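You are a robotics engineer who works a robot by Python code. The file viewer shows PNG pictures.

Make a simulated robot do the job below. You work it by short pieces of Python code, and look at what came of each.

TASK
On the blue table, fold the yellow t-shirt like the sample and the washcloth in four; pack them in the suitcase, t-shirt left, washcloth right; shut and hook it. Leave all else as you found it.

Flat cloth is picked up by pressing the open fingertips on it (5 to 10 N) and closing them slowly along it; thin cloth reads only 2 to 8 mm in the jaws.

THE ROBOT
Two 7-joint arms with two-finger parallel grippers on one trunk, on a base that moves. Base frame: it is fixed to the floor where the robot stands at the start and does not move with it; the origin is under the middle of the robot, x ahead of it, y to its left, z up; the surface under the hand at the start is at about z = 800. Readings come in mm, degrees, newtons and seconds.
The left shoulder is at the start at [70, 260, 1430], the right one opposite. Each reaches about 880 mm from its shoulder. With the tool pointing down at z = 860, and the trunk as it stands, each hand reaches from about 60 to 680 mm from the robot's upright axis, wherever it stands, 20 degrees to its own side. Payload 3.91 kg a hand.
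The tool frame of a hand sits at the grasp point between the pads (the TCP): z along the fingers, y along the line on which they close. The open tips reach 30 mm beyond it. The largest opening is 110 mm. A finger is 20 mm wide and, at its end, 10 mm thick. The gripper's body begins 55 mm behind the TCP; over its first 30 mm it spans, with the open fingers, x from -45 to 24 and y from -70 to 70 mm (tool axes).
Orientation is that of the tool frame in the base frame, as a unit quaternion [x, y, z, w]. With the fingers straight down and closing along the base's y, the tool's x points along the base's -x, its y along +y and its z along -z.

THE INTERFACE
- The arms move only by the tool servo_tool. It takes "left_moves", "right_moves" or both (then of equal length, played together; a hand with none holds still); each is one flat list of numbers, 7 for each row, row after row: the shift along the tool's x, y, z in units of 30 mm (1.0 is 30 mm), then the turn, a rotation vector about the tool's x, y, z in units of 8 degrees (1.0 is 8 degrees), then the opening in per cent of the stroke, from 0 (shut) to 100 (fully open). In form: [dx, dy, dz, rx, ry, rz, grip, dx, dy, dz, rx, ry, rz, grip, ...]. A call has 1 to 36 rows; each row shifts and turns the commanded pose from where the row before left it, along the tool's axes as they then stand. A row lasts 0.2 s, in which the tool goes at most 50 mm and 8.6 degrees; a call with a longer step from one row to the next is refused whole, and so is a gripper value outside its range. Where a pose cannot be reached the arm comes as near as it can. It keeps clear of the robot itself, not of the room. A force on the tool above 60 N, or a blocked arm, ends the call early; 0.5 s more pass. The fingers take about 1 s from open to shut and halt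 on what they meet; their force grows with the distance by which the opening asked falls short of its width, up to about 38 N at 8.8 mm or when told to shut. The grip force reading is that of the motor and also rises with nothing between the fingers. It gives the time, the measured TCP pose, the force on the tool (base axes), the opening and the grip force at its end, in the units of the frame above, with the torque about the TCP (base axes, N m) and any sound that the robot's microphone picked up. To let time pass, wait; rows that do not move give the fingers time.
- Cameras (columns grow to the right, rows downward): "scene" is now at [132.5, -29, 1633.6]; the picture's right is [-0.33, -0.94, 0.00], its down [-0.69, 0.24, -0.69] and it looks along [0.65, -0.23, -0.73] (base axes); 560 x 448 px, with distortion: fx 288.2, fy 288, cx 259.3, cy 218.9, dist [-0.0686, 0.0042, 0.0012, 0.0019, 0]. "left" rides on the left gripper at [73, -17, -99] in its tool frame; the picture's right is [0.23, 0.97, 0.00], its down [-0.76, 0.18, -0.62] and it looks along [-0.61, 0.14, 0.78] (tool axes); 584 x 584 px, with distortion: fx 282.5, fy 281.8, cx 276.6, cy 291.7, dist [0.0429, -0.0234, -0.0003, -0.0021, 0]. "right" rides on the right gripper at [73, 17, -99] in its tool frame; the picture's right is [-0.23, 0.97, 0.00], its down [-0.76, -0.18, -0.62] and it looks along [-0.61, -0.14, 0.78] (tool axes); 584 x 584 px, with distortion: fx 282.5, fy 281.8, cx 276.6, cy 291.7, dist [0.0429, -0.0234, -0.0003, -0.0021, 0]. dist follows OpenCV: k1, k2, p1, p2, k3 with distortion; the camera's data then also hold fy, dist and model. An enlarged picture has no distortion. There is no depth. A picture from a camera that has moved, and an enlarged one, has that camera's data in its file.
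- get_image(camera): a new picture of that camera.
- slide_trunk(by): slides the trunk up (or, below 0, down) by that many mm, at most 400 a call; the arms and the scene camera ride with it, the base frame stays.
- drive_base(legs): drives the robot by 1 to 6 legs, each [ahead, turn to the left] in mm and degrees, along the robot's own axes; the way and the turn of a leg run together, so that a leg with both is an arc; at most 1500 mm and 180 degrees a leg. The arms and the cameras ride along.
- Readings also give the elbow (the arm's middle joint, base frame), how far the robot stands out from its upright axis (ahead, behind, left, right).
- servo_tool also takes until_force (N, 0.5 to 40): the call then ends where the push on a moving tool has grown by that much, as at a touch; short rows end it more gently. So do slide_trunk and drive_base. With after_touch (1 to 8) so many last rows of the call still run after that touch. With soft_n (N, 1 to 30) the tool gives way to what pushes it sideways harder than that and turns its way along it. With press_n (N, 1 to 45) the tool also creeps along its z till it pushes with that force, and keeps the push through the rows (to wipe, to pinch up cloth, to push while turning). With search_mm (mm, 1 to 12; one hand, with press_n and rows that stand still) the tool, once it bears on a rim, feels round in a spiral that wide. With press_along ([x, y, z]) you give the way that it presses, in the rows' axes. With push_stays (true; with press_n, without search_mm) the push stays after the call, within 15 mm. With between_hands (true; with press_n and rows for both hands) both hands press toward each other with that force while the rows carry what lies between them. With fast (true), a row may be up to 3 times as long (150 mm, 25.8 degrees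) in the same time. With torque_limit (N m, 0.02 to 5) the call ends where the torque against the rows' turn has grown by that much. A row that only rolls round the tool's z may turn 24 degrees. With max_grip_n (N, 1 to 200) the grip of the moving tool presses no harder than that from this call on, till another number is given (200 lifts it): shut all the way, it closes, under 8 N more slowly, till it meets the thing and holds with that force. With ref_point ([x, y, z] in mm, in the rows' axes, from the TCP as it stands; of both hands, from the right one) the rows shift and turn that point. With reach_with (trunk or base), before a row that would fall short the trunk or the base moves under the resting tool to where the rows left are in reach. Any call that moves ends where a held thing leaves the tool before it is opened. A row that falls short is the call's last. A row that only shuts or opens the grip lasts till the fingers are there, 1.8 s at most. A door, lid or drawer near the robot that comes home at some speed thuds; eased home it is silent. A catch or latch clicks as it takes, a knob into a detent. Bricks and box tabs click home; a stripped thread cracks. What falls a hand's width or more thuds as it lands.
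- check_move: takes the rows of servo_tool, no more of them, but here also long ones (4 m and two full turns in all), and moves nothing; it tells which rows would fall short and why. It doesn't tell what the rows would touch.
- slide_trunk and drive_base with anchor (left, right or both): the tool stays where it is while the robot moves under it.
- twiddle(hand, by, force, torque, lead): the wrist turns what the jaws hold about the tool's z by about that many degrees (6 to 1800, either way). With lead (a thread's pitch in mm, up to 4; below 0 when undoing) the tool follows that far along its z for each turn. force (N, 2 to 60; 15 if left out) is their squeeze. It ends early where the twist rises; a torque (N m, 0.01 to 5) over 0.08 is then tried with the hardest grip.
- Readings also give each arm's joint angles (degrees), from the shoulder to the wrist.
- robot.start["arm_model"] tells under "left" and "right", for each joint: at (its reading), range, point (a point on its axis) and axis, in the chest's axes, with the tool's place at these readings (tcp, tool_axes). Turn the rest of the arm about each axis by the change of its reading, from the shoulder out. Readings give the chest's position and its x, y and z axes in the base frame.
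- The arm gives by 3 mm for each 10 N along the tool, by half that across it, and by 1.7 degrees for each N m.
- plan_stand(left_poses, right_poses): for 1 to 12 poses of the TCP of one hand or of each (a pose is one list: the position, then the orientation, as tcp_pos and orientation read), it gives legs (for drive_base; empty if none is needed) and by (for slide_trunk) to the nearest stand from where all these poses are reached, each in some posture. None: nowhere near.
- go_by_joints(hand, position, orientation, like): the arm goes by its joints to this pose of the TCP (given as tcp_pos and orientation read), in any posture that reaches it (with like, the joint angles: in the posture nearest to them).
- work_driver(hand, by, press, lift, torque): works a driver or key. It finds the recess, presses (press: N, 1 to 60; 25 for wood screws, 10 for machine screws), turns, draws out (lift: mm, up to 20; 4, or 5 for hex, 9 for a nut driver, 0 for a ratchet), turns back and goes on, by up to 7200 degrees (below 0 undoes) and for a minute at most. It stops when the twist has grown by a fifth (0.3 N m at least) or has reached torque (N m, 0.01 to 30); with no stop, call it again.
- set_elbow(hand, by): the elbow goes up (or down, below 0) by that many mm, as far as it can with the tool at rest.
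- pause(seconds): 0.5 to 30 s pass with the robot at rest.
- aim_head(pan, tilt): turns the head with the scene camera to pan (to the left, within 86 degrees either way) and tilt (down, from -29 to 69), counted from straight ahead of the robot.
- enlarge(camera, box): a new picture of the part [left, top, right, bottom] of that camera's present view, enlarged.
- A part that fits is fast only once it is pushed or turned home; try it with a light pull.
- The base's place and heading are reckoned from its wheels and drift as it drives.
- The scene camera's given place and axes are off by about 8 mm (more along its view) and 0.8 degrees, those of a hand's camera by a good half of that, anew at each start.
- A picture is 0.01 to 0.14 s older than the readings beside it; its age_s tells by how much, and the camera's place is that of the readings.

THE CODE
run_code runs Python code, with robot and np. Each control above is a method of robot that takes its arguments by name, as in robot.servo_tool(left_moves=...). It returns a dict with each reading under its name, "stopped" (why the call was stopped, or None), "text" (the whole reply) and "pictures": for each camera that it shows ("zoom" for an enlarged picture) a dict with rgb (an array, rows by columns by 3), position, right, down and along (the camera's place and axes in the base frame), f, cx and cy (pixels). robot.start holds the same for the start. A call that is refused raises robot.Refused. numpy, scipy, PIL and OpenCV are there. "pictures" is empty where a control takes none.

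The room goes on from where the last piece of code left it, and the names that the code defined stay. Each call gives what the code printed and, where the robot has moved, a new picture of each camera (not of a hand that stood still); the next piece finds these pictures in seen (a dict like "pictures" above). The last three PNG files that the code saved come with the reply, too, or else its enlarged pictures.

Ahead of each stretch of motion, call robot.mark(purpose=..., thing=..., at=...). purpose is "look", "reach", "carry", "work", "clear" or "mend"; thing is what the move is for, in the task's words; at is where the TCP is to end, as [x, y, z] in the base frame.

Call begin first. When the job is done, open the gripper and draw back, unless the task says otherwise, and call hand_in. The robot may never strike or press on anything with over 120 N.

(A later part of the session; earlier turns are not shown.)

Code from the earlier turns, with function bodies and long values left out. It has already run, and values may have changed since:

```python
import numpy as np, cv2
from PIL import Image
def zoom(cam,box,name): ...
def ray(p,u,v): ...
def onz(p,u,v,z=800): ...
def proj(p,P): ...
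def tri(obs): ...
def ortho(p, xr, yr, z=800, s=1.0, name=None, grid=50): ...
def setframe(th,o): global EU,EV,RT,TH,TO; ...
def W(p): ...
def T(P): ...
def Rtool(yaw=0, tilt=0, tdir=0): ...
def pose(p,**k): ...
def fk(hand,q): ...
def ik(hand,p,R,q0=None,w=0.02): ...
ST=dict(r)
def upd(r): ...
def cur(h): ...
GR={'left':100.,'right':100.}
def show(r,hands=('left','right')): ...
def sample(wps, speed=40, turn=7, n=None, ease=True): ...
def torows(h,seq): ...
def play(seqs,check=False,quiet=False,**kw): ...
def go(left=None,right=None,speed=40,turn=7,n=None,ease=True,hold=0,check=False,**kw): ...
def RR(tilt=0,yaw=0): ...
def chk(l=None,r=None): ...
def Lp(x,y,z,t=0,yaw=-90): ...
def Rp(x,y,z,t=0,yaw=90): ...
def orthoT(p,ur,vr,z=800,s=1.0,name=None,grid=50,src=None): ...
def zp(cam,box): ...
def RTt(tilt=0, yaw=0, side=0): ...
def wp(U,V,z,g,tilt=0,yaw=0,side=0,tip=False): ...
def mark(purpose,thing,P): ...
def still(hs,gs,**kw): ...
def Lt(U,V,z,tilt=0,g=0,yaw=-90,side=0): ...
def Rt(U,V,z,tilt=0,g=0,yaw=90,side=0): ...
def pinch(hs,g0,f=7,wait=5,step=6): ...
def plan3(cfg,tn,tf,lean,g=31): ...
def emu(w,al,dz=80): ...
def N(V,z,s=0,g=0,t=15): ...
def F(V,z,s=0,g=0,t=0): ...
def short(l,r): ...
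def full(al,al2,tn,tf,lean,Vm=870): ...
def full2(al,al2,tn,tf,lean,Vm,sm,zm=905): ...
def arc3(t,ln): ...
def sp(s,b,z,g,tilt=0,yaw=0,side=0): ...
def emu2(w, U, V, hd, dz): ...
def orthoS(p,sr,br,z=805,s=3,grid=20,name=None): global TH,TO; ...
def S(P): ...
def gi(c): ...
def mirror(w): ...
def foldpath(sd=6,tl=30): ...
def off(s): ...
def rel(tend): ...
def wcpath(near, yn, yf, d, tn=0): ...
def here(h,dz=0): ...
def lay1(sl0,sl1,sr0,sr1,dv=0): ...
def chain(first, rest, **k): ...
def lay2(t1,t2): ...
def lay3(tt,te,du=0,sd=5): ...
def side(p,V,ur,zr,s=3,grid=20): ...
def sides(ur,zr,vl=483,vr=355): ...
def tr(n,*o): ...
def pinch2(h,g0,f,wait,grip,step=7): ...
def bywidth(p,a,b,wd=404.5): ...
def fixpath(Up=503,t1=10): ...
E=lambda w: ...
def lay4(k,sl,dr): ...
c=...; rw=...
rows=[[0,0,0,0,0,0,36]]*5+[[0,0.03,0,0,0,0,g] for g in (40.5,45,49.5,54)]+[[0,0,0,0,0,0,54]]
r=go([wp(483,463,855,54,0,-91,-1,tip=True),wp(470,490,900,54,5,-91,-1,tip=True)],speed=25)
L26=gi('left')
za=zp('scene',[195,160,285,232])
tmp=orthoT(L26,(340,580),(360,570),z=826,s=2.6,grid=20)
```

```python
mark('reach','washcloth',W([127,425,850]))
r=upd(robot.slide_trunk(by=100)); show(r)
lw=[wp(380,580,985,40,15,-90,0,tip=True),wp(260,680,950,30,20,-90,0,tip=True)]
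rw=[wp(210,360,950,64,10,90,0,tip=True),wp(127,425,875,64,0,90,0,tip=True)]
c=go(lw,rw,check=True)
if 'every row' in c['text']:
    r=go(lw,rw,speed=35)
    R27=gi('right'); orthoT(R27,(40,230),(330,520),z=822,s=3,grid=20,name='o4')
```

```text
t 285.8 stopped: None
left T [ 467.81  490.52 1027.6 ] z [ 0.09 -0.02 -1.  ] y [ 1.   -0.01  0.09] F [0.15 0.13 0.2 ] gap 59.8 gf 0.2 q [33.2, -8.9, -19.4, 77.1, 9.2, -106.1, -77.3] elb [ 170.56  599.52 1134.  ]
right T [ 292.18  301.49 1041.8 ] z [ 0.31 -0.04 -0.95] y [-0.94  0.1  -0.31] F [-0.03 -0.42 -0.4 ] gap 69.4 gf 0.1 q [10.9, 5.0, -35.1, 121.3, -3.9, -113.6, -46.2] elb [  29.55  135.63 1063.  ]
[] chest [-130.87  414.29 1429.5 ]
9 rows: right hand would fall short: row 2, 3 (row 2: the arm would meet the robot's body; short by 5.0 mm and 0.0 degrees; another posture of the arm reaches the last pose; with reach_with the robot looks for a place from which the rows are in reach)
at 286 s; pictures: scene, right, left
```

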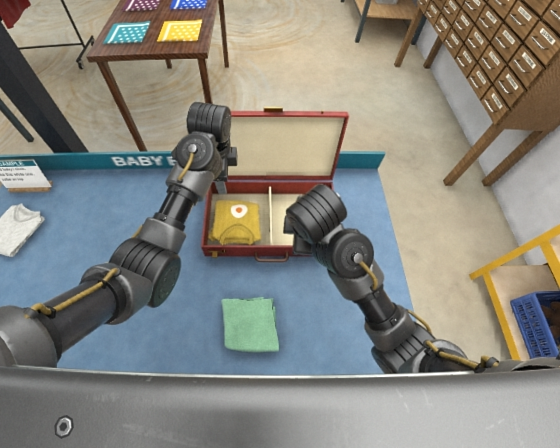

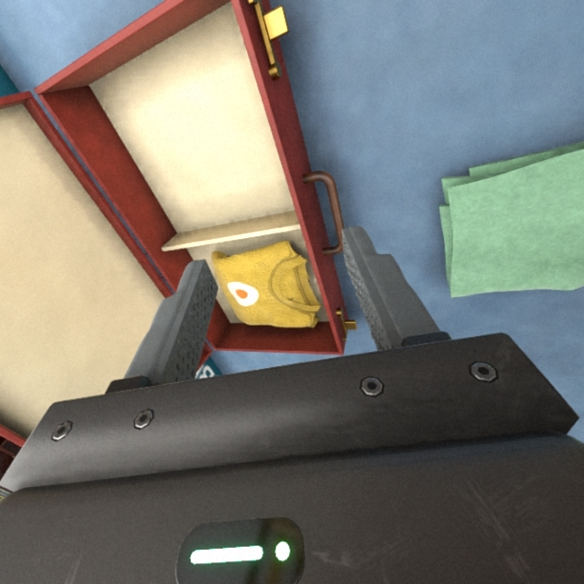

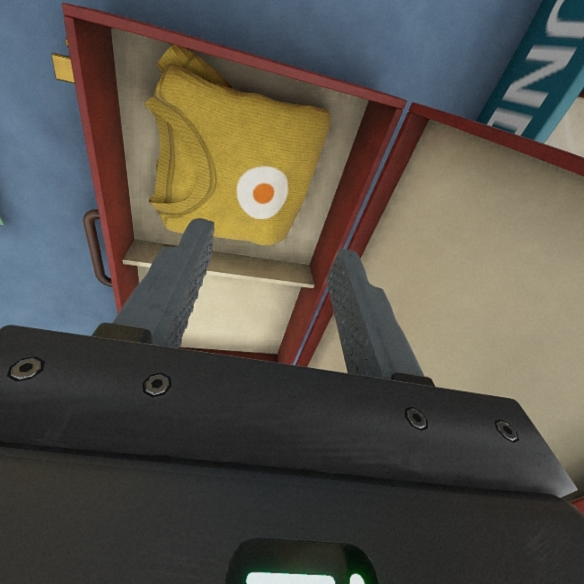

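```python
p=gi('scene')
from PIL import Image
Image.fromarray(p['rgb']).resize((1120,896),Image.LANCZOS).save('s.png')
```

```text
at 286 s; pictures: s.png
```

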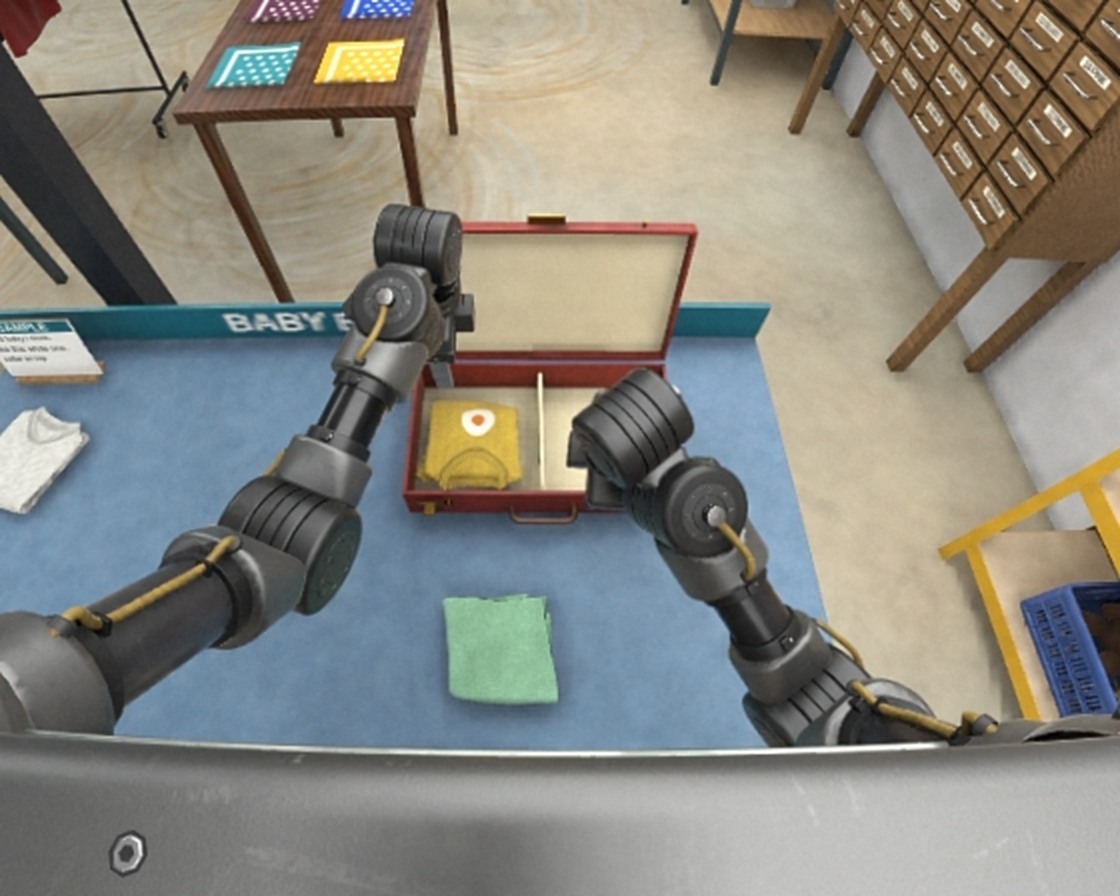

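```python
L=[wp(380,580,985,40,15,-90,0,tip=True), wp(260,680,950,30,20,-90,0,tip=True)]
for via,end in [((225,350,945,64,20),(127,425,875,64,0)),((215,360,930,64,18),(127,425,870,64,3)),((215,360,930,64,20),(127,425,870,64,8))]:
    Rr=[wp(*via,90,0,tip=True), wp(*end,90,0,tip=True)]
    c=go(left=L,right=Rr,check=True)
print(short(None,[wp(215,360,930,64,18,90,0,tip=True),wp(127,425,870,64,3,90,0,tip=True),wp(127,425,805,64,0,90,0,tip=True),wp(200,380,930,64,14,90,0,tip=True),wp(330,300,960,64,14,90,0,tip=True),wp(450,262,950,64,10,90,0,tip=True),wp(450,262,815,64,0,90,0,tip=True)]))
```

```text
9 rows: right hand would fall short: row 3, 4, 5, 6 (row 3: the arm would meet the robot's body; short by 34.0 mm and 2.0 degrees; another posture of the arm reaches the last pose; with reach_with the robot looks for a place from which the rows are in reach)
9 rows: every row is in reach
9 rows: right hand would fall short: row 2, 3, 4, 5, 6, 7, 8, 9 (row 2: the arm would meet the robot's body; short by 19.0 mm and 1.0 degrees; another posture of the arm reaches the last pose; with reach_with the robot looks for a place from which the rows are in reach)
right hand would fall short: row 1, 2, 3, 4 (row 1: the arm would meet the robot's body; short by 78.0 mm and 4.0 degrees; another posture of the arm reaches the last pose)
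at 286 s; pictures: scene
```

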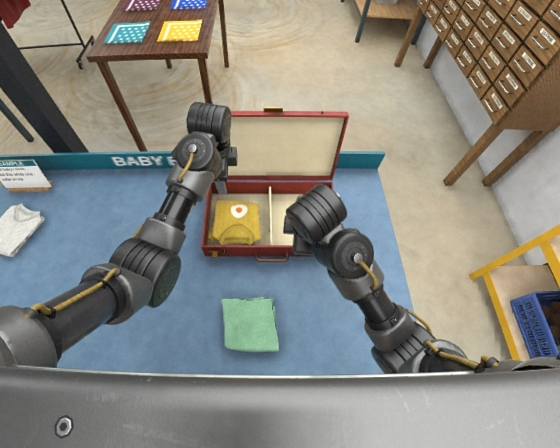

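```python
def rows_for(h,ws,speed=45,turn=8):
    return sample({h:ws},speed,turn,None,False)[h]
def chk(h,ws,**k):
    s=rows_for(h,ws,**k)
    r=robot.check_move(**{h+'_moves':torows(h,s)})
    import re
    return len(s),re.sub(r'; with reach_with[^)]*','',r['text'])
for yaw,side_ in [(90,0),(90,8),(80,0),(100,0)]:
  for t0 in (0,-5):
    ws=[wp(215,360,930,64,15,yaw,side_,tip=True),wp(127,425,870,64,t0,yaw,side_,tip=True),wp(127,425,808,64,t0,yaw,side_,tip=True),wp(127,425,850,64,t0,yaw,side_,tip=True),wp(220,340,935,64,12,yaw,0,tip=True),wp(330,285,955,64,12,90,0,tip=True),wp(450,262,950,64,10,90,0,tip=True),wp(450,262,815,64,0,90,0,tip=True)]
    print(yaw,side_,t0,chk('right',ws))
print(ST['right_elbow'],T(ST['right_elbow']),ST['right_joint angles'],ST['robot x, y, heading'])
```

```text
90 0 0 (27, 'every row is in reach')
90 0 -5 (27, 'every row is in reach')
90 8 0 (27, 'every row is in reach')
90 8 -5 (27, 'every row is in reach')
80 0 0 (27, "right hand would fall short: row 1, 2, 3, 4, 5, 6, 7 (row 1: the arm would meet the robot's body; short by 17.0 mm and 1.0 degrees; another posture of the arm reaches the last pose)")
80 0 -5 (27, "right hand would fall short: row 1, 2, 3, 4, 5, 6, 7 (row 1: the arm would meet the robot's body; short by 16.0 mm and 1.0 degrees; another posture of the arm reaches the last pose)")
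100 0 0 (27, 'every row is in reach')
100 0 -5 (27, 'every row is in reach')
[445.0, -205.0, 1063.0] [  29.55  135.63 1063.  ] [10.9, 5.0, -35.1, 121.3, -3.9, -113.6, -46.2] [511.5, 114.2, -42.5]
at 286 s; pictures: scene
```

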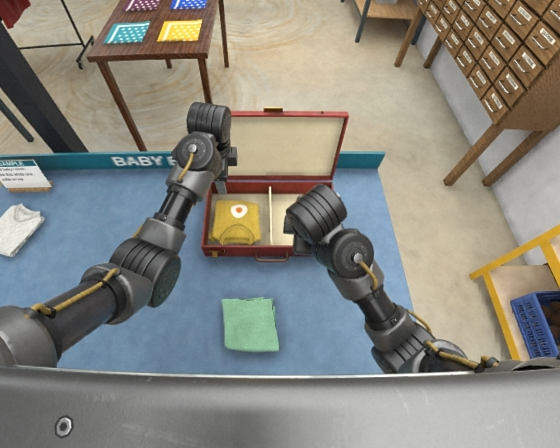

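```python
L=[wp(380,570,990,40,15,-90,0,tip=True), wp(250,640,950,30,20,-80,0,tip=True)]
Rr=[wp(215,360,930,64,15,90,0,tip=True),wp(127,425,870,64,0,90,0,tip=True)]
c=go(left=L,right=Rr,check=True)
if 'every row' in c['text']:
    mark('reach','washcloth',W([127,425,900]))
    r=go(left=L,right=Rr)
    p=gi('right')
    a=orthoT(p,(20,240),(315,535),z=820,s=3,name='o',grid=20)
```

```text
9 rows: every row is in reach
t 288.1 stopped: None
left T [238.42 639.93 979.6 ] z [ 0.34 -0.   -0.94] y [0.93 0.18 0.34] F [ 0.49 -0.1   0.5 ] gap 33.7 gf 0.1 q [-11.2, 13.9, -19.1, 129.1, 10.9, -95.5, -66.3] elb [ -97.65  754.78 1061.  ]
right T [126.15 424.71 900.8 ] z [-0.  0. -1.] y [-1.  0.  0.] F [ 0.15  0.13 -0.6 ] gap 69.4 gf 0.1 q [-2.1, -0.3, -52.1, 104.1, -7.7, -103.0, -31.5] elb [ -61.28  179.44 1051.  ]
["left joints allow a turn about the tool's z of: [110.0, -240.0]", "right joints allow a turn about the tool's z of: [0.0, -110.0]"] chest [-131.38  414.11 1429.6 ]
at 288 s; pictures: scene, right, left, o.png
```

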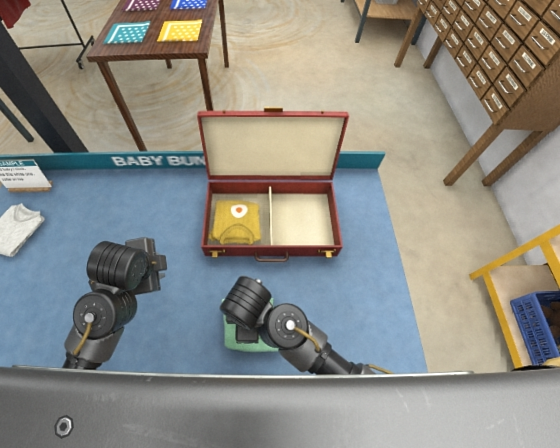

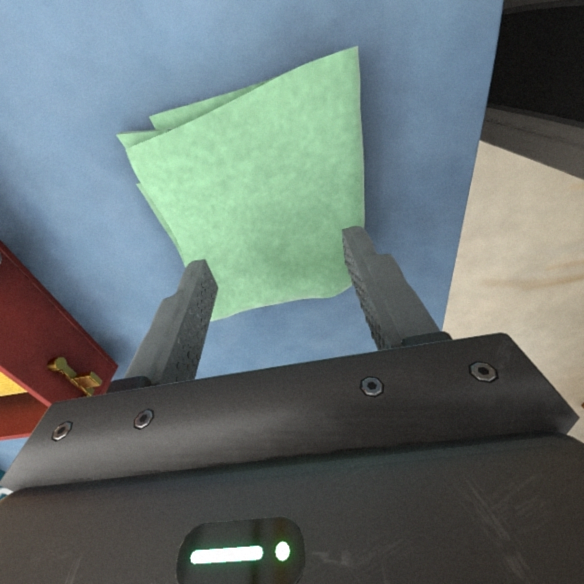

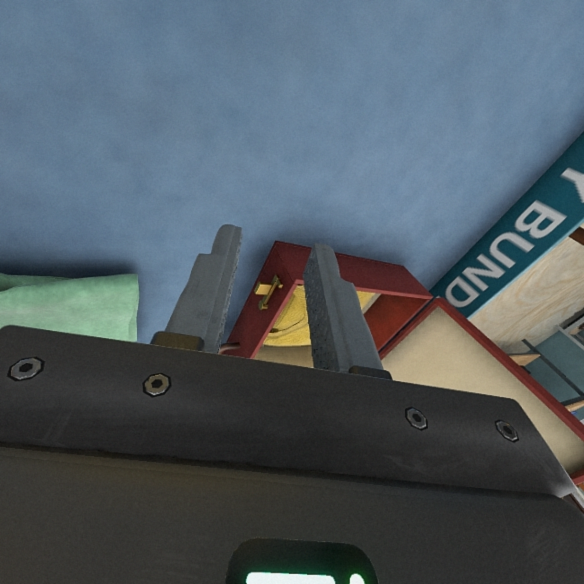

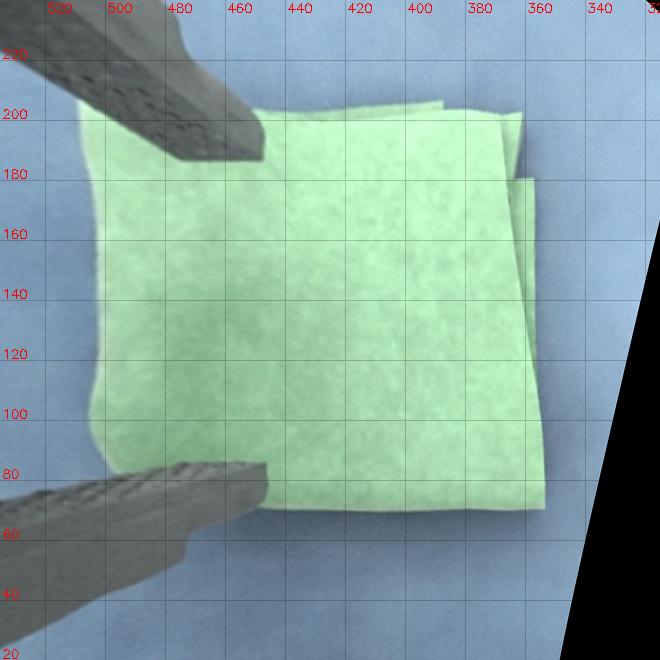

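```python
mark('reach','washcloth',W([129,426,835]))
r=go(right=[wp(129,426,818,64,0,90,0,tip=True)],speed=25)
r=pinch2('right',64,9,7,22)
```

```text
t 289.4 stopped: None
right T [129.28 426.15 847.8 ] z [ 0. -0. -1.] y [-1.  0. -0.] F [-0.29 -0.12  0.8 ] gap 69.4 gf 0.0 q [-0.6, 0.4, -53.5, 94.0, -7.8, -93.6, -29.8] elb [ -52.33  175.35 1051.  ]
["right joints allow a turn about the tool's z of: [270.0, -160.0]"] chest [-131.35  414.53 1429.6 ]
t 296.0 stopped: None
right T [130.01 426.39 843.2 ] z [ 0.01 -0.   -1.  ] y [-1.    0.   -0.01] F [-1.07 -0.15  9.5 ] gap 18.9 gf 21.1 q [-0.5, 0.5, -53.7, 93.1, -7.8, -92.4, -29.5] elb [ -51.    173.85 1051.  ]
["right joints allow a turn about the tool's z of: [190.0, -200.0]"] chest [-131.92  414.42 1429.6 ]
at 296 s; pictures: scene, right
```

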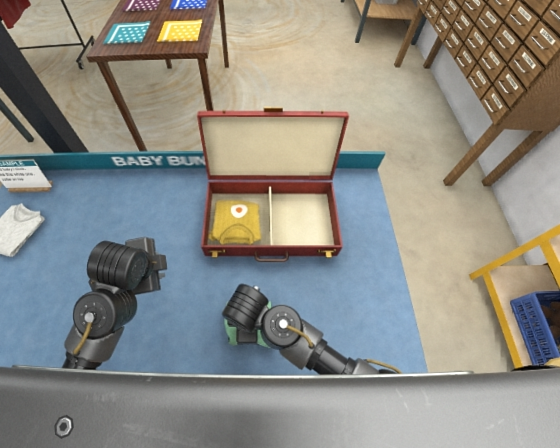

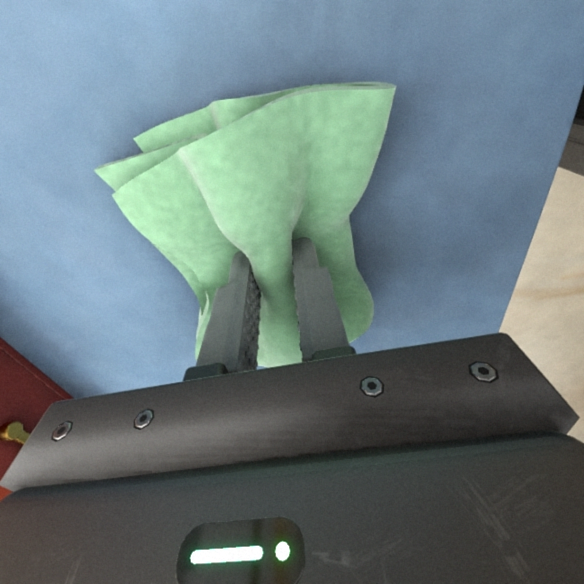

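```python
mark('carry','washcloth',W([450,262,845]))
r=go(right=[wp(132,424,860,0,1,90,0,tip=True)],speed=20)
p=zoom('left',[0,200,200,400],'a')
```

```text
t 297.4 stopped: None
right T [131.41 423.89 886.5 ] z [ 0.01 -0.   -1.  ] y [-1.   -0.   -0.01] F [-0.01 -0.14 -0.9 ] gap 17.9 gf 20.8 q [-1.3, 0.1, -52.4, 101.3, -8.5, -100.4, -30.7] elb [ -55.81  176.27 1051.  ]
["right joints allow a turn about the tool's z of: [250.0, -120.0]"] chest [-131.28  414.45 1429.6 ]
at 297 s; pictures: scene, right, a.png
```

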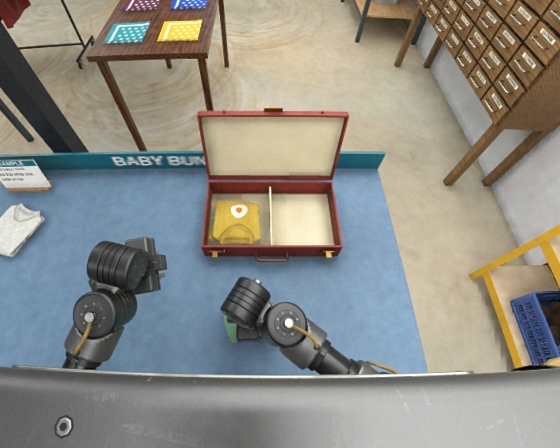

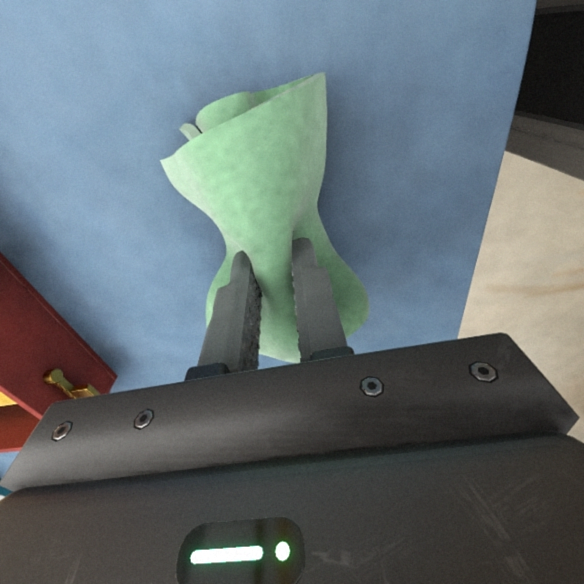

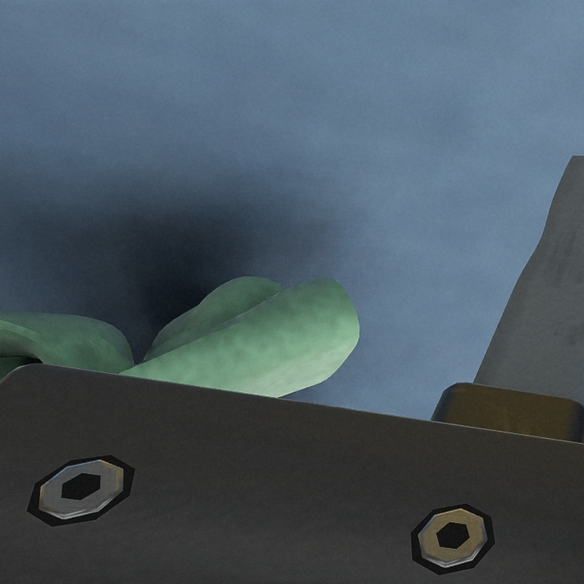

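```python
ws=[wp(215,345,935,0,12,90,0,tip=True),wp(330,285,958,0,12,90,0,tip=True),wp(440,262,945,0,8,90,0,tip=True),wp(448,260,880,0,2,90,0,tip=True)]
c=go(right=ws,speed=32,check=True)
if 'every row' in c['text']:
    r=go(right=ws,speed=32)
    ps=zoom('scene',[190,160,360,290],'a')
    p=gi('right')
    orthoT(p,(320,580),(140,400),z=807,s=3,name='o',grid=20)
```

```text
16 rows: every row is in reach
t 301.3 stopped: None
right T [445.77 258.73 910.2 ] z [ 0.04  0.   -1.  ] y [-1.   -0.   -0.04] F [-0.67 -0.46 -0.8 ] gap 17.7 gf 20.9 q [27.4, -5.6, -11.0, 66.1, -4.3, -91.6, -74.5] elb [ 134.32  192.27 1110.  ]
["right joints allow a turn about the tool's z of: [130.0, -240.0]"] chest [-131.28  414.45 1429.5 ]
at 302 s; pictures: scene, right, a.png, o.png
```

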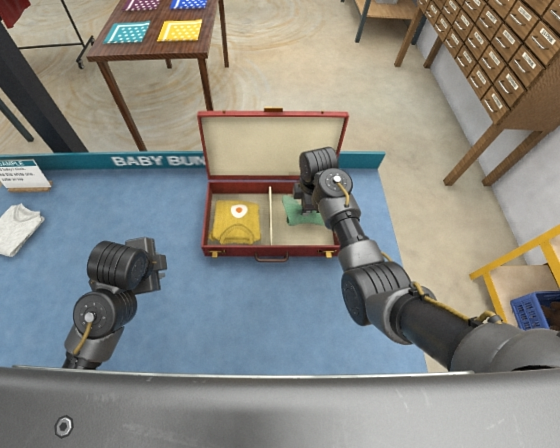

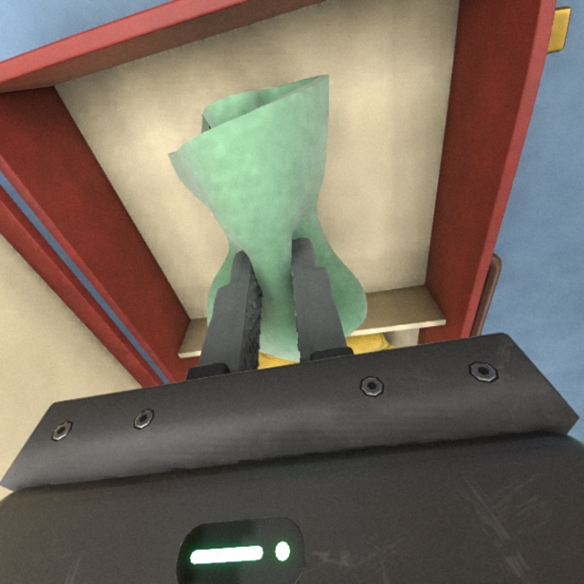

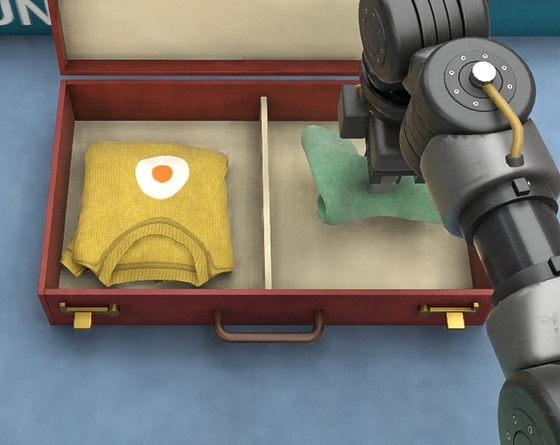

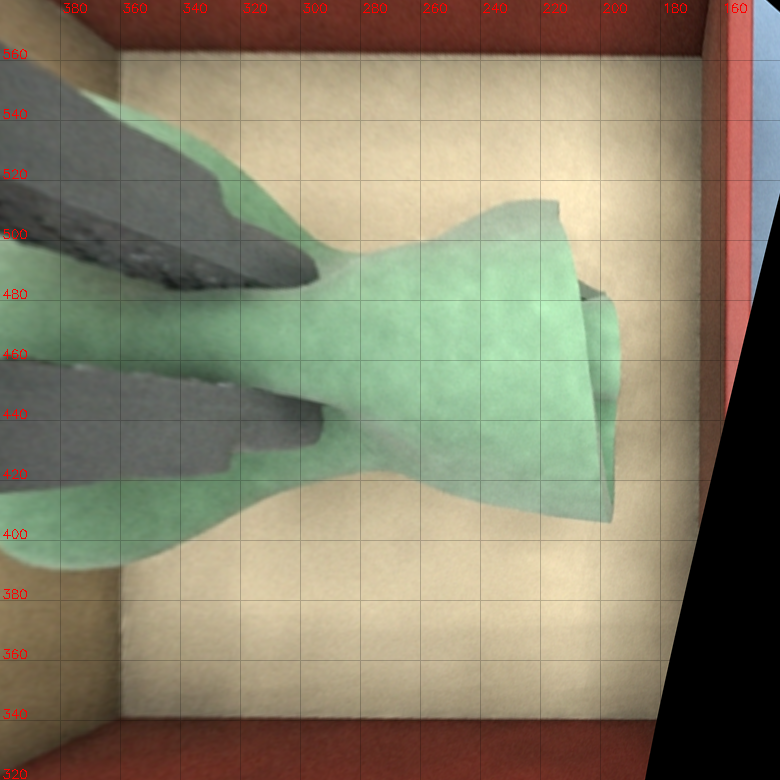

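```python
pa=zoom('right',[140,50,380,290],'a')
pb=zoom('scene',[270,180,330,240],'b')
```

```text
at 302 s; pictures: a.png, b.png
```

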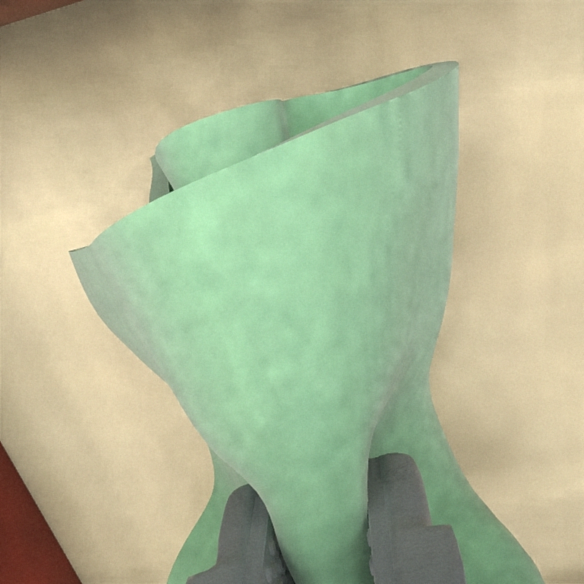

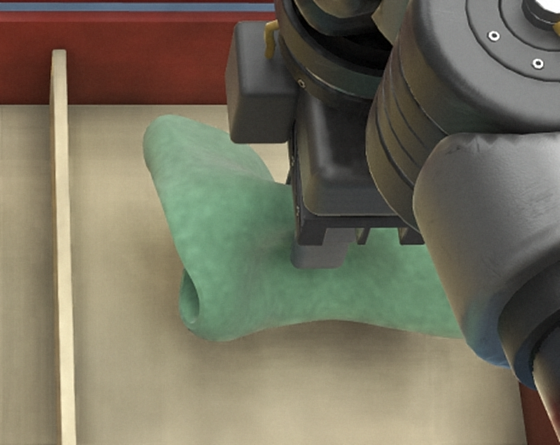

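```python
mark('carry','washcloth',W([444,262,853]))
ws=[wp(466,262,860,0,1,90,0,tip=True),wp(459,262,842,0,0,90,0,tip=True),wp(444,262,824,0,0,90,0,tip=True)]
c=go(right=ws,speed=9,check=True)
if 'every row' in c['text']:
    r=go(right=ws,speed=9)
    pa=zoom('right',[100,40,400,340],'a')
```

```text
10 rows: every row is in reach
t 304.0 stopped: None
right T [445.3  262.58 857.1 ] z [ 0. -0. -1.] y [-1.  0. -0.] F [ 0.77 -0.12  5.9 ] gap 17.6 gf 19.4 q [30.5, -6.2, -11.5, 50.7, -4.2, -81.8, -73.8] elb [ 151.52  195.47 1122.  ]
["right joints allow a turn about the tool's z of: [80.0, -240.0]"] chest [-132.11  414.79 1429.6 ]
at 304 s; pictures: scene, right, a.png
```

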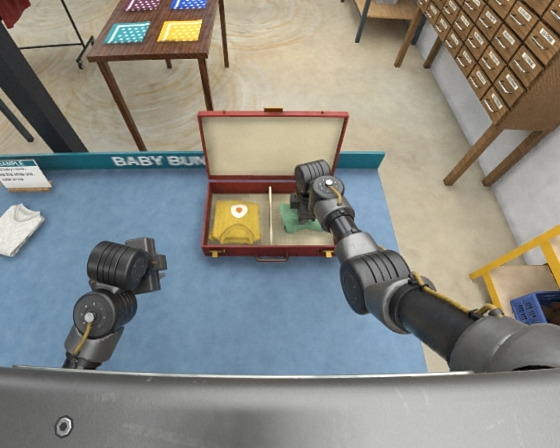

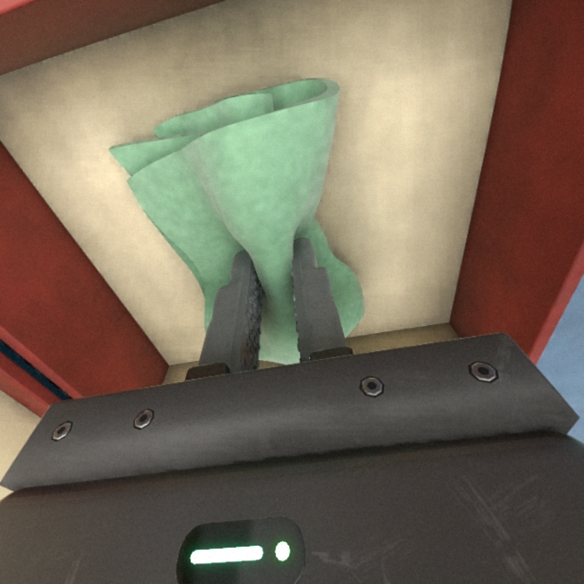

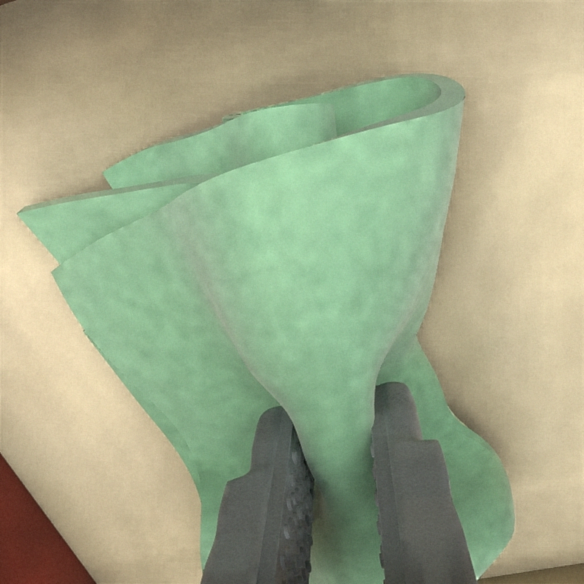

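```python
mark('clear','washcloth',W([447,262,855]))
gs=[18,24,30,37,44,51,58,64]
rows=[[0,-0.5/30,0,0,0,0,g] for g in gs]
r=upd(robot.servo_tool(right_moves=[float(x) for row in rows for x in row],press_n=3)); GR['right']=64; show(r,['right'])
```

```text
t 312.0 stopped: None
right T [448.07 262.77 850.5 ] z [-0. -0. -1.] y [-1.    0.01  0.  ] F [-0.45 -0.4   1.9 ] gap 70.2 gf 0.1 q [31.7, -6.3, -11.6, 47.5, -4.2, -79.9, -73.5] elb [ 157.25  196.53 1126.  ]
["right joints allow a turn about the tool's z of: [90.0, -230.0]"] chest [-131.71  414.48 1429.5 ]
at 312 s; pictures: scene, right
```

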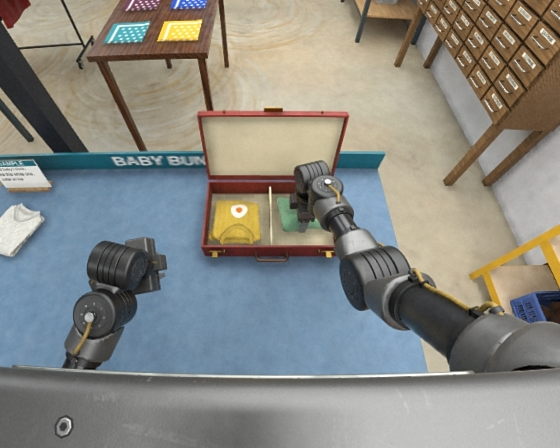

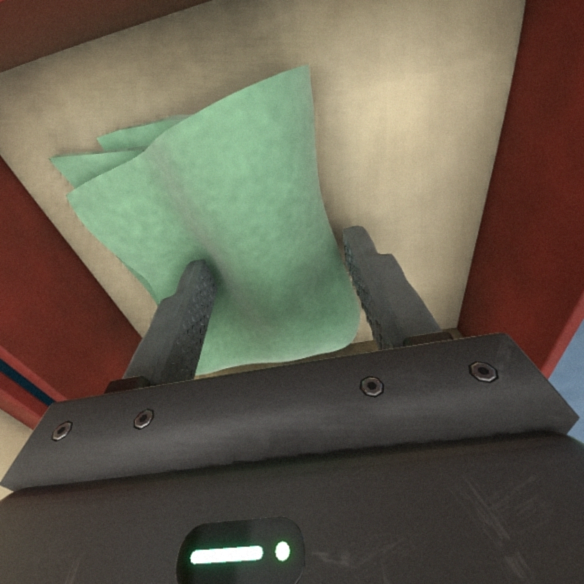

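```python
mark('clear','washcloth',W([450,262,945]))
ws=[wp(449,262,860,64,0,90,0,tip=True),wp(455,262,915,64,6,90,0,tip=True)]
c=go(right=ws,speed=30,check=True)
if 'every row' in c['text']:
    r=go(right=ws,speed=30)
    p=gi('right')
    orthoT(p,(340,580),(150,390),z=822,s=3,name='o',grid=20)
    ps=zoom('scene',[260,175,340,250],'a')
    pz=zoom('right',[110,100,370,360],'b')
```

```text
5 rows: every row is in reach
t 313.4 stopped: None
right T [451.9  261.61 944.  ] z [ 0.1  -0.   -0.99] y [-0.99 -0.01 -0.1 ] F [-0.3  -0.27 -0.6 ] gap 70.3 gf 0.0 q [26.8, -5.3, -11.8, 73.2, -6.4, -94.8, -72.2] elb [ 131.32  189.62 1107.  ]
["right joints allow a turn about the tool's z of: [180.0, -240.0]"] chest [-131.21  414.52 1429.5 ]
at 313 s; pictures: scene, right, o.png, a.png, b.png
```

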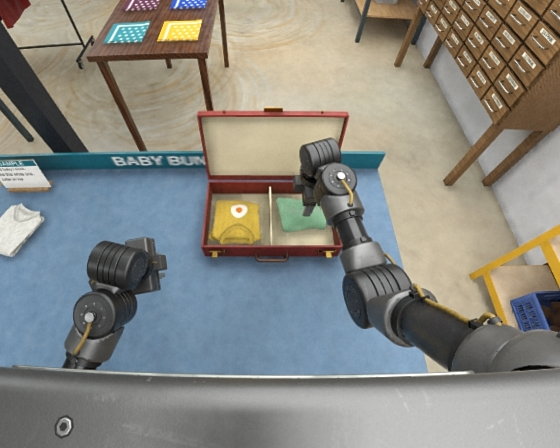

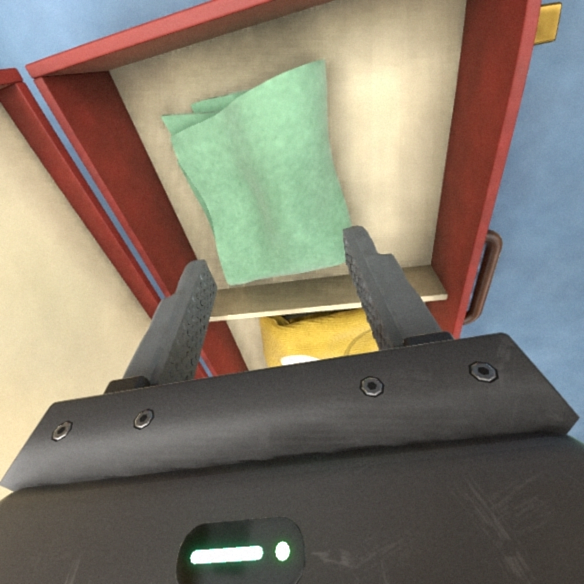

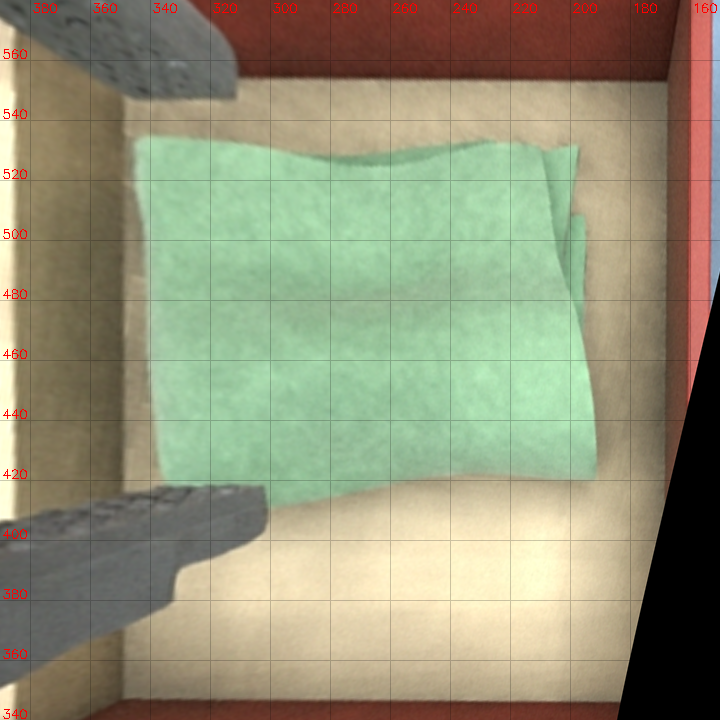

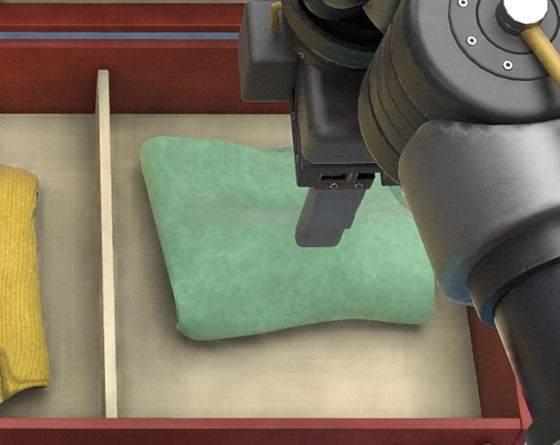

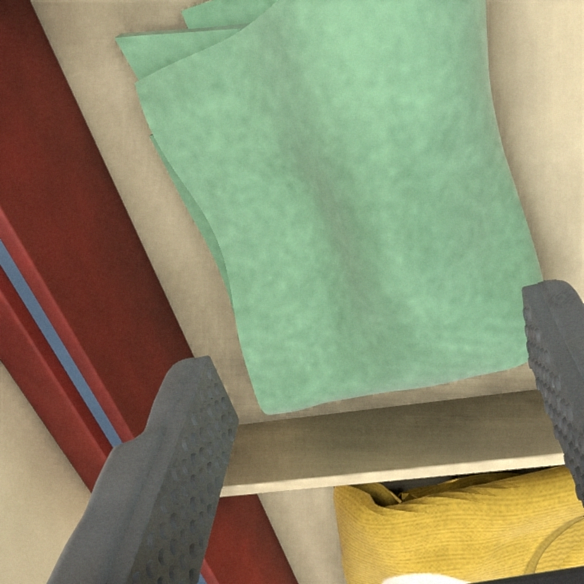

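```python
ps=zoom('scene',[272,190,332,240],'a')
pz=zoom('right',[150,40,370,260],'b')
pz2=zoom('right',[250,190,400,340],'c')
```

```text
at 313 s; pictures: a.png, b.png, c.png
```

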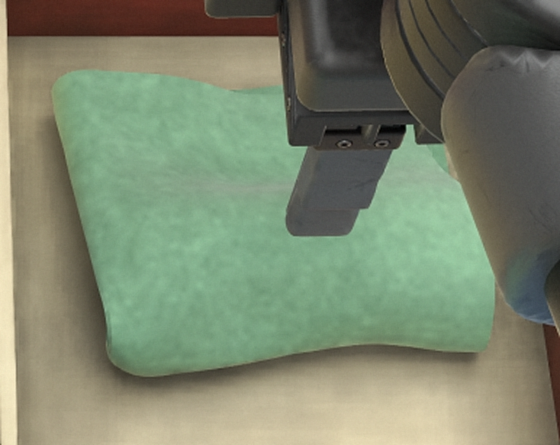

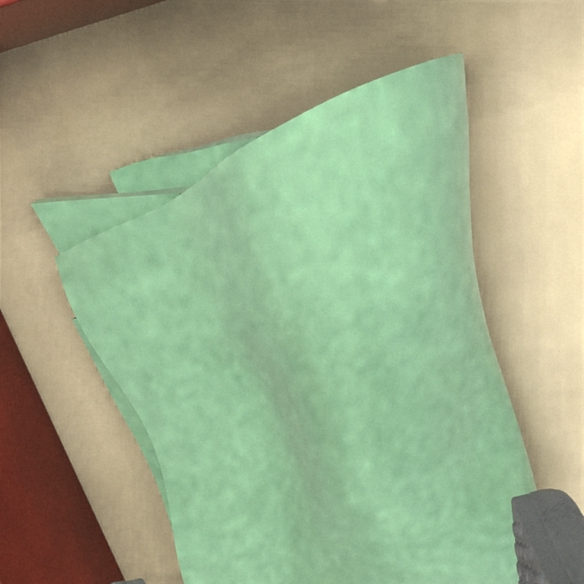

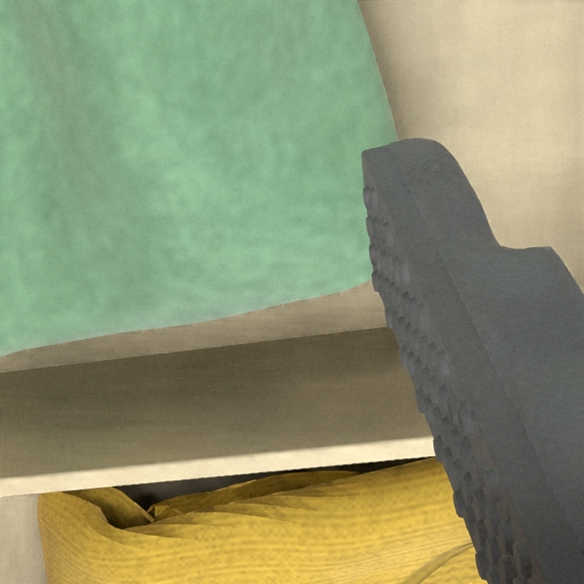

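```python
from scipy.ndimage import gaussian_filter as gf
def prep(im):
    g=im.astype(np.float32).mean(-1); return gf(g,1.5)-gf(g,8)
def orth_off(p,ur,vr,z,s,off=(0,0)):
    return orthoT(p,(ur[0]+off[0],ur[1]+off[0]),(vr[0]+off[1],vr[1]+off[1]),z=z,s=s,grid=0)
pr=zp('right',[150,40,400,290])
# offset from the floor corners
a=orthoT(ps,(380,570),(170,380),z=807,s=3,grid=20); b=orthoT(gi('right'),(380,570),(170,380),z=807,s=3,grid=20)
Image.fromarray(np.hstack([a,b])).save('o.png')
print(T(ps['position']),T(pr['position']))
```

```text
[  -9.3   412.09 1614.5 ] [ 425.55  187.56 1040.  ]
at 313 s; pictures: o.png
```

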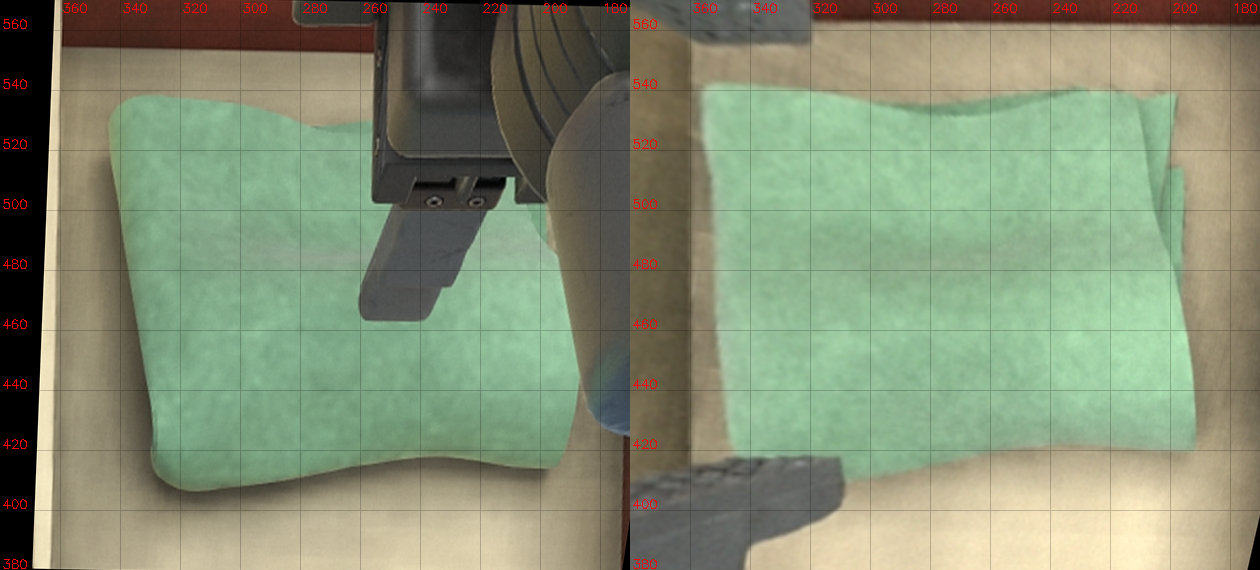

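```python
ur=(400,545);vr=(185,355);s=2
zs=np.arange(807,870,1.5);C=[]
for z in zs:
    a=prep(orth_off(ps,ur,vr,z,s,(-9.5,2)));b=prep(orth_off(pr,ur,vr,z,s))
    a=np.clip(a,-4,4);b=np.clip(b,-4,4)
    C.append(gf(a*b,12)/np.sqrt(gf(a*a,12)*gf(b*b,12)+1e-6))
C=np.array(C)
for U in range(530,405,-12):
    print(U,' '.join('%4d(%.1f)'%(zs[C[:,int((ur[1]-U)*s),int((vr[1]-V)*s)].argmax()]-807,C[:,int((ur[1]-U)*s),int((vr[1]-V)*s)].max()) for V in range(325,195,-15)))
```

```text
530   30(0.3)   49(0.6)   58(0.4)   21(0.6)   19(0.5)   24(0.1)   22(0.6)    9(0.5)   39(0.1)
518   28(0.4)   55(0.7)   61(0.5)   21(0.5)   18(0.5)   45(0.2)   33(0.5)    6(0.2)    3(0.1)
506   27(0.4)   58(0.5)   22(0.4)   19(0.6)   19(0.2)    0(0.2)   24(0.1)    4(0.2)   49(0.2)
494   27(0.5)   25(0.4)   22(0.3)   19(0.3)   34(0.4)    3(0.4)    4(0.3)   45(0.1)   52(0.4)
482   28(0.5)   28(0.3)   21(0.2)   40(0.3)   34(0.2)   10(0.4)   12(0.3)   13(0.0)   16(0.3)
470   31(0.6)   31(0.2)   21(0.4)   46(0.1)    0(0.2)   42(0.4)   42(0.2)    0(0.2)   24(0.5)
458   33(0.5)   25(0.3)   22(0.4)   37(0.4)   21(0.3)   16(0.3)    7(0.2)   37(0.3)   25(0.6)
446   34(0.7)   57(0.3)   28(0.4)   34(0.3)    0(0.3)   49(0.2)   36(0.2)   36(0.3)   27(0.5)
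434   55(0.6)   25(0.3)   27(0.2)   45(0.2)   30(0.2)   51(0.2)   31(0.1)   34(0.3)   28(0.5)
422   39(0.4)    1(0.4)    9(0.5)    7(0.6)    7(0.6)    7(0.6)    9(0.5)   34(0.4)    6(0.5)
410   60(0.5)    6(0.2)    9(0.7)    7(0.9)    7(0.9)    7(0.8)    9(0.7)    9(0.8)    6(0.7)
at 313 s; pictures: none, as the robot has not moved
```

```python
ws=[wp(488,262,856,8,12,90,20,tip=True)]
c=go(right=ws,speed=30,check=True)
if 'every row' in c['text']:
    mark('mend','washcloth',ws[0][0])
    r=go(right=ws,speed=30)
    p=gi('right'); print(T(p['position']))
    uv=proj(p,W([465,195,820])); print(uv)
    pz=zoom('right',[int(max(uv[0]-150,0)),int(max(uv[1]-100,0)),int(max(uv[0]-150,0)+300),int(max(uv[1]-100,0)+300)],'b')
```

```text
5 rows: every row is in reach
t 315.1 stopped: None
right T [482.04 251.83 883.4 ] z [ 0.21  0.34 -0.92] y [-0.98  0.07 -0.2 ] F [-0.09 -0.35 -0.3 ] gap 36.6 gf 0.0 q [28.7, -10.9, 18.0, 57.8, -16.5, -74.7, -85.2] elb [ 139.67  210.36 1116.  ]
["right joints allow a turn about the tool's z of: [10.0, -240.0]"] chest [-131.28  414.6  1429.5 ]
[445.27 149.87 944.7 ]
[299.71  53.6 ]
at 316 s; pictures: scene, right, b.png
```

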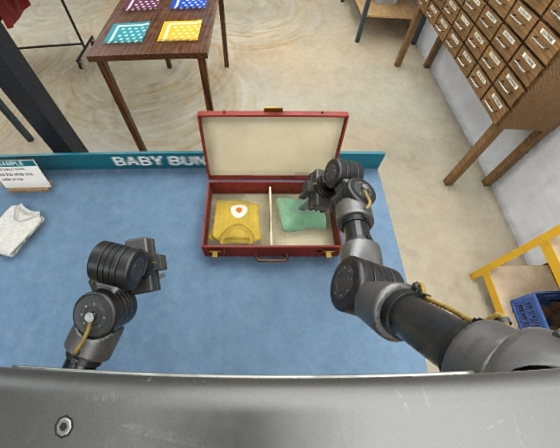

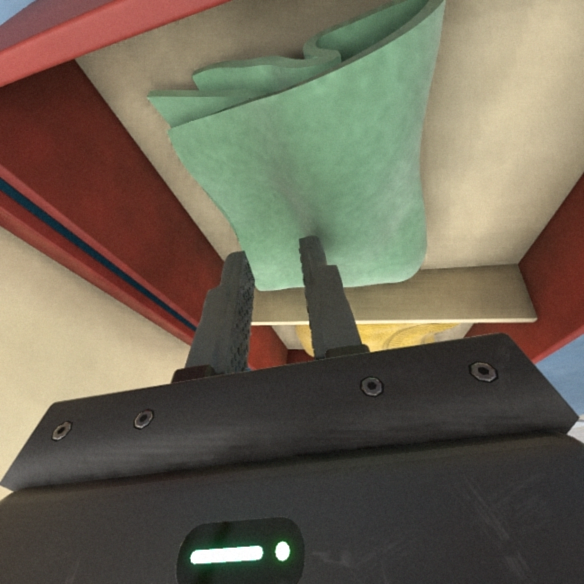

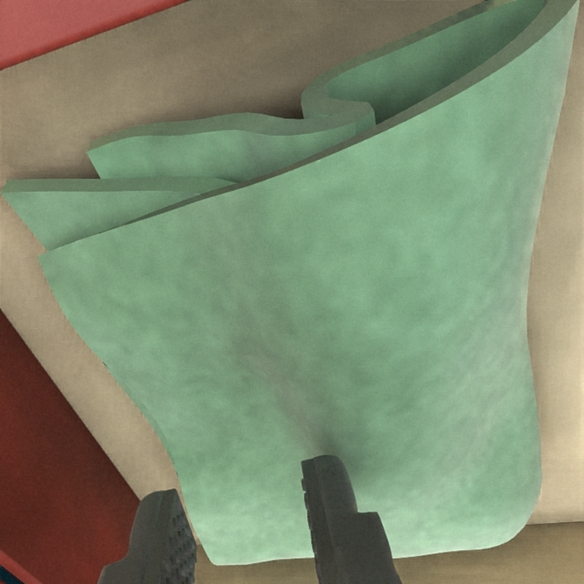

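```python
for n,(u,v,z) in dict(lowturn=(303,48,812),upturn=(340,55,822),botfar=(195,78,810)).items(): print(n,T(onz(p,u,v,z)))
ws=[wp(466,250,826,46,0,90,8,tip=True)]
c=go(right=ws,speed=14,check=True)
if 'every row' in c['text']:
    mark('mend','washcloth',ws[0][0])
    r=go(right=ws,speed=14)
    rows=[[0,0,0,0,0,0,46]]*4
    r=upd(robot.servo_tool(right_moves=[float(x) for row in rows for x in row],press_n=6)); show(r,['right'])
```

```text
lowturn [464.69 196.51 812.  ]
upturn [451.12 198.02 822.  ]
botfar [511.92 196.36 810.  ]
4 rows: every row is in reach
t 317.4 stopped: None
right T [466.96 246.1  857.1 ] z [-0.    0.14 -0.99] y [-1.    0.    0.01] F [0.48 0.82 2.9 ] gap 50.5 gf 0.0 q [34.5, -6.7, 2.0, 43.5, -8.1, -78.1, -80.8] elb [ 172.52  191.35 1137.  ]
["right joints allow a turn about the tool's z of: [330.0, -150.0]"] chest [-131.62  414.83 1429.6 ]
t 318.3 stopped: None
right T [466.68 246.26 855.6 ] z [-0.01  0.15 -0.99] y [-1.    0.    0.01] F [0.45 0.4  4.6 ] gap 50.5 gf 0.0 q [34.7, -6.7, 1.9, 42.9, -8.1, -77.7, -80.8] elb [ 173.93  191.26 1138.  ]
["right joints allow a turn about the tool's z of: [330.0, -150.0]"] chest [-131.83  414.77 1429.6 ]
at 318 s; pictures: scene, right
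```

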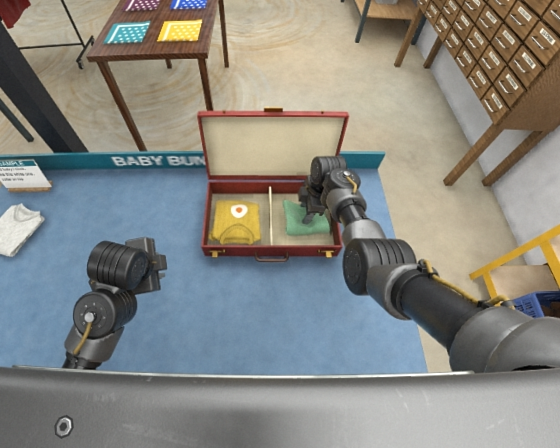

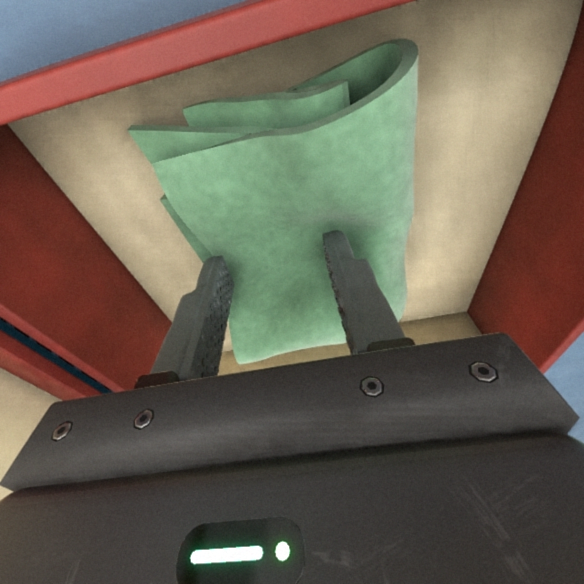

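```python
p2=gi('right'); print(T(p2['position']))
a=orthoT(p2,(320,580),(150,390),z=807,s=2.5,grid=20); b=orthoT(p,(320,580),(150,390),z=807,s=2.5,grid=20)
Image.fromarray(np.hstack([a,b])).save('o.png')
pz=zoom('right',[230,20,440,230],'b')
pz3=zoom('scene',[272,190,332,240],'a')
```

```text
[450.14 158.71 942.4 ]
at 318 s; pictures: o.png, b.png, a.png
```

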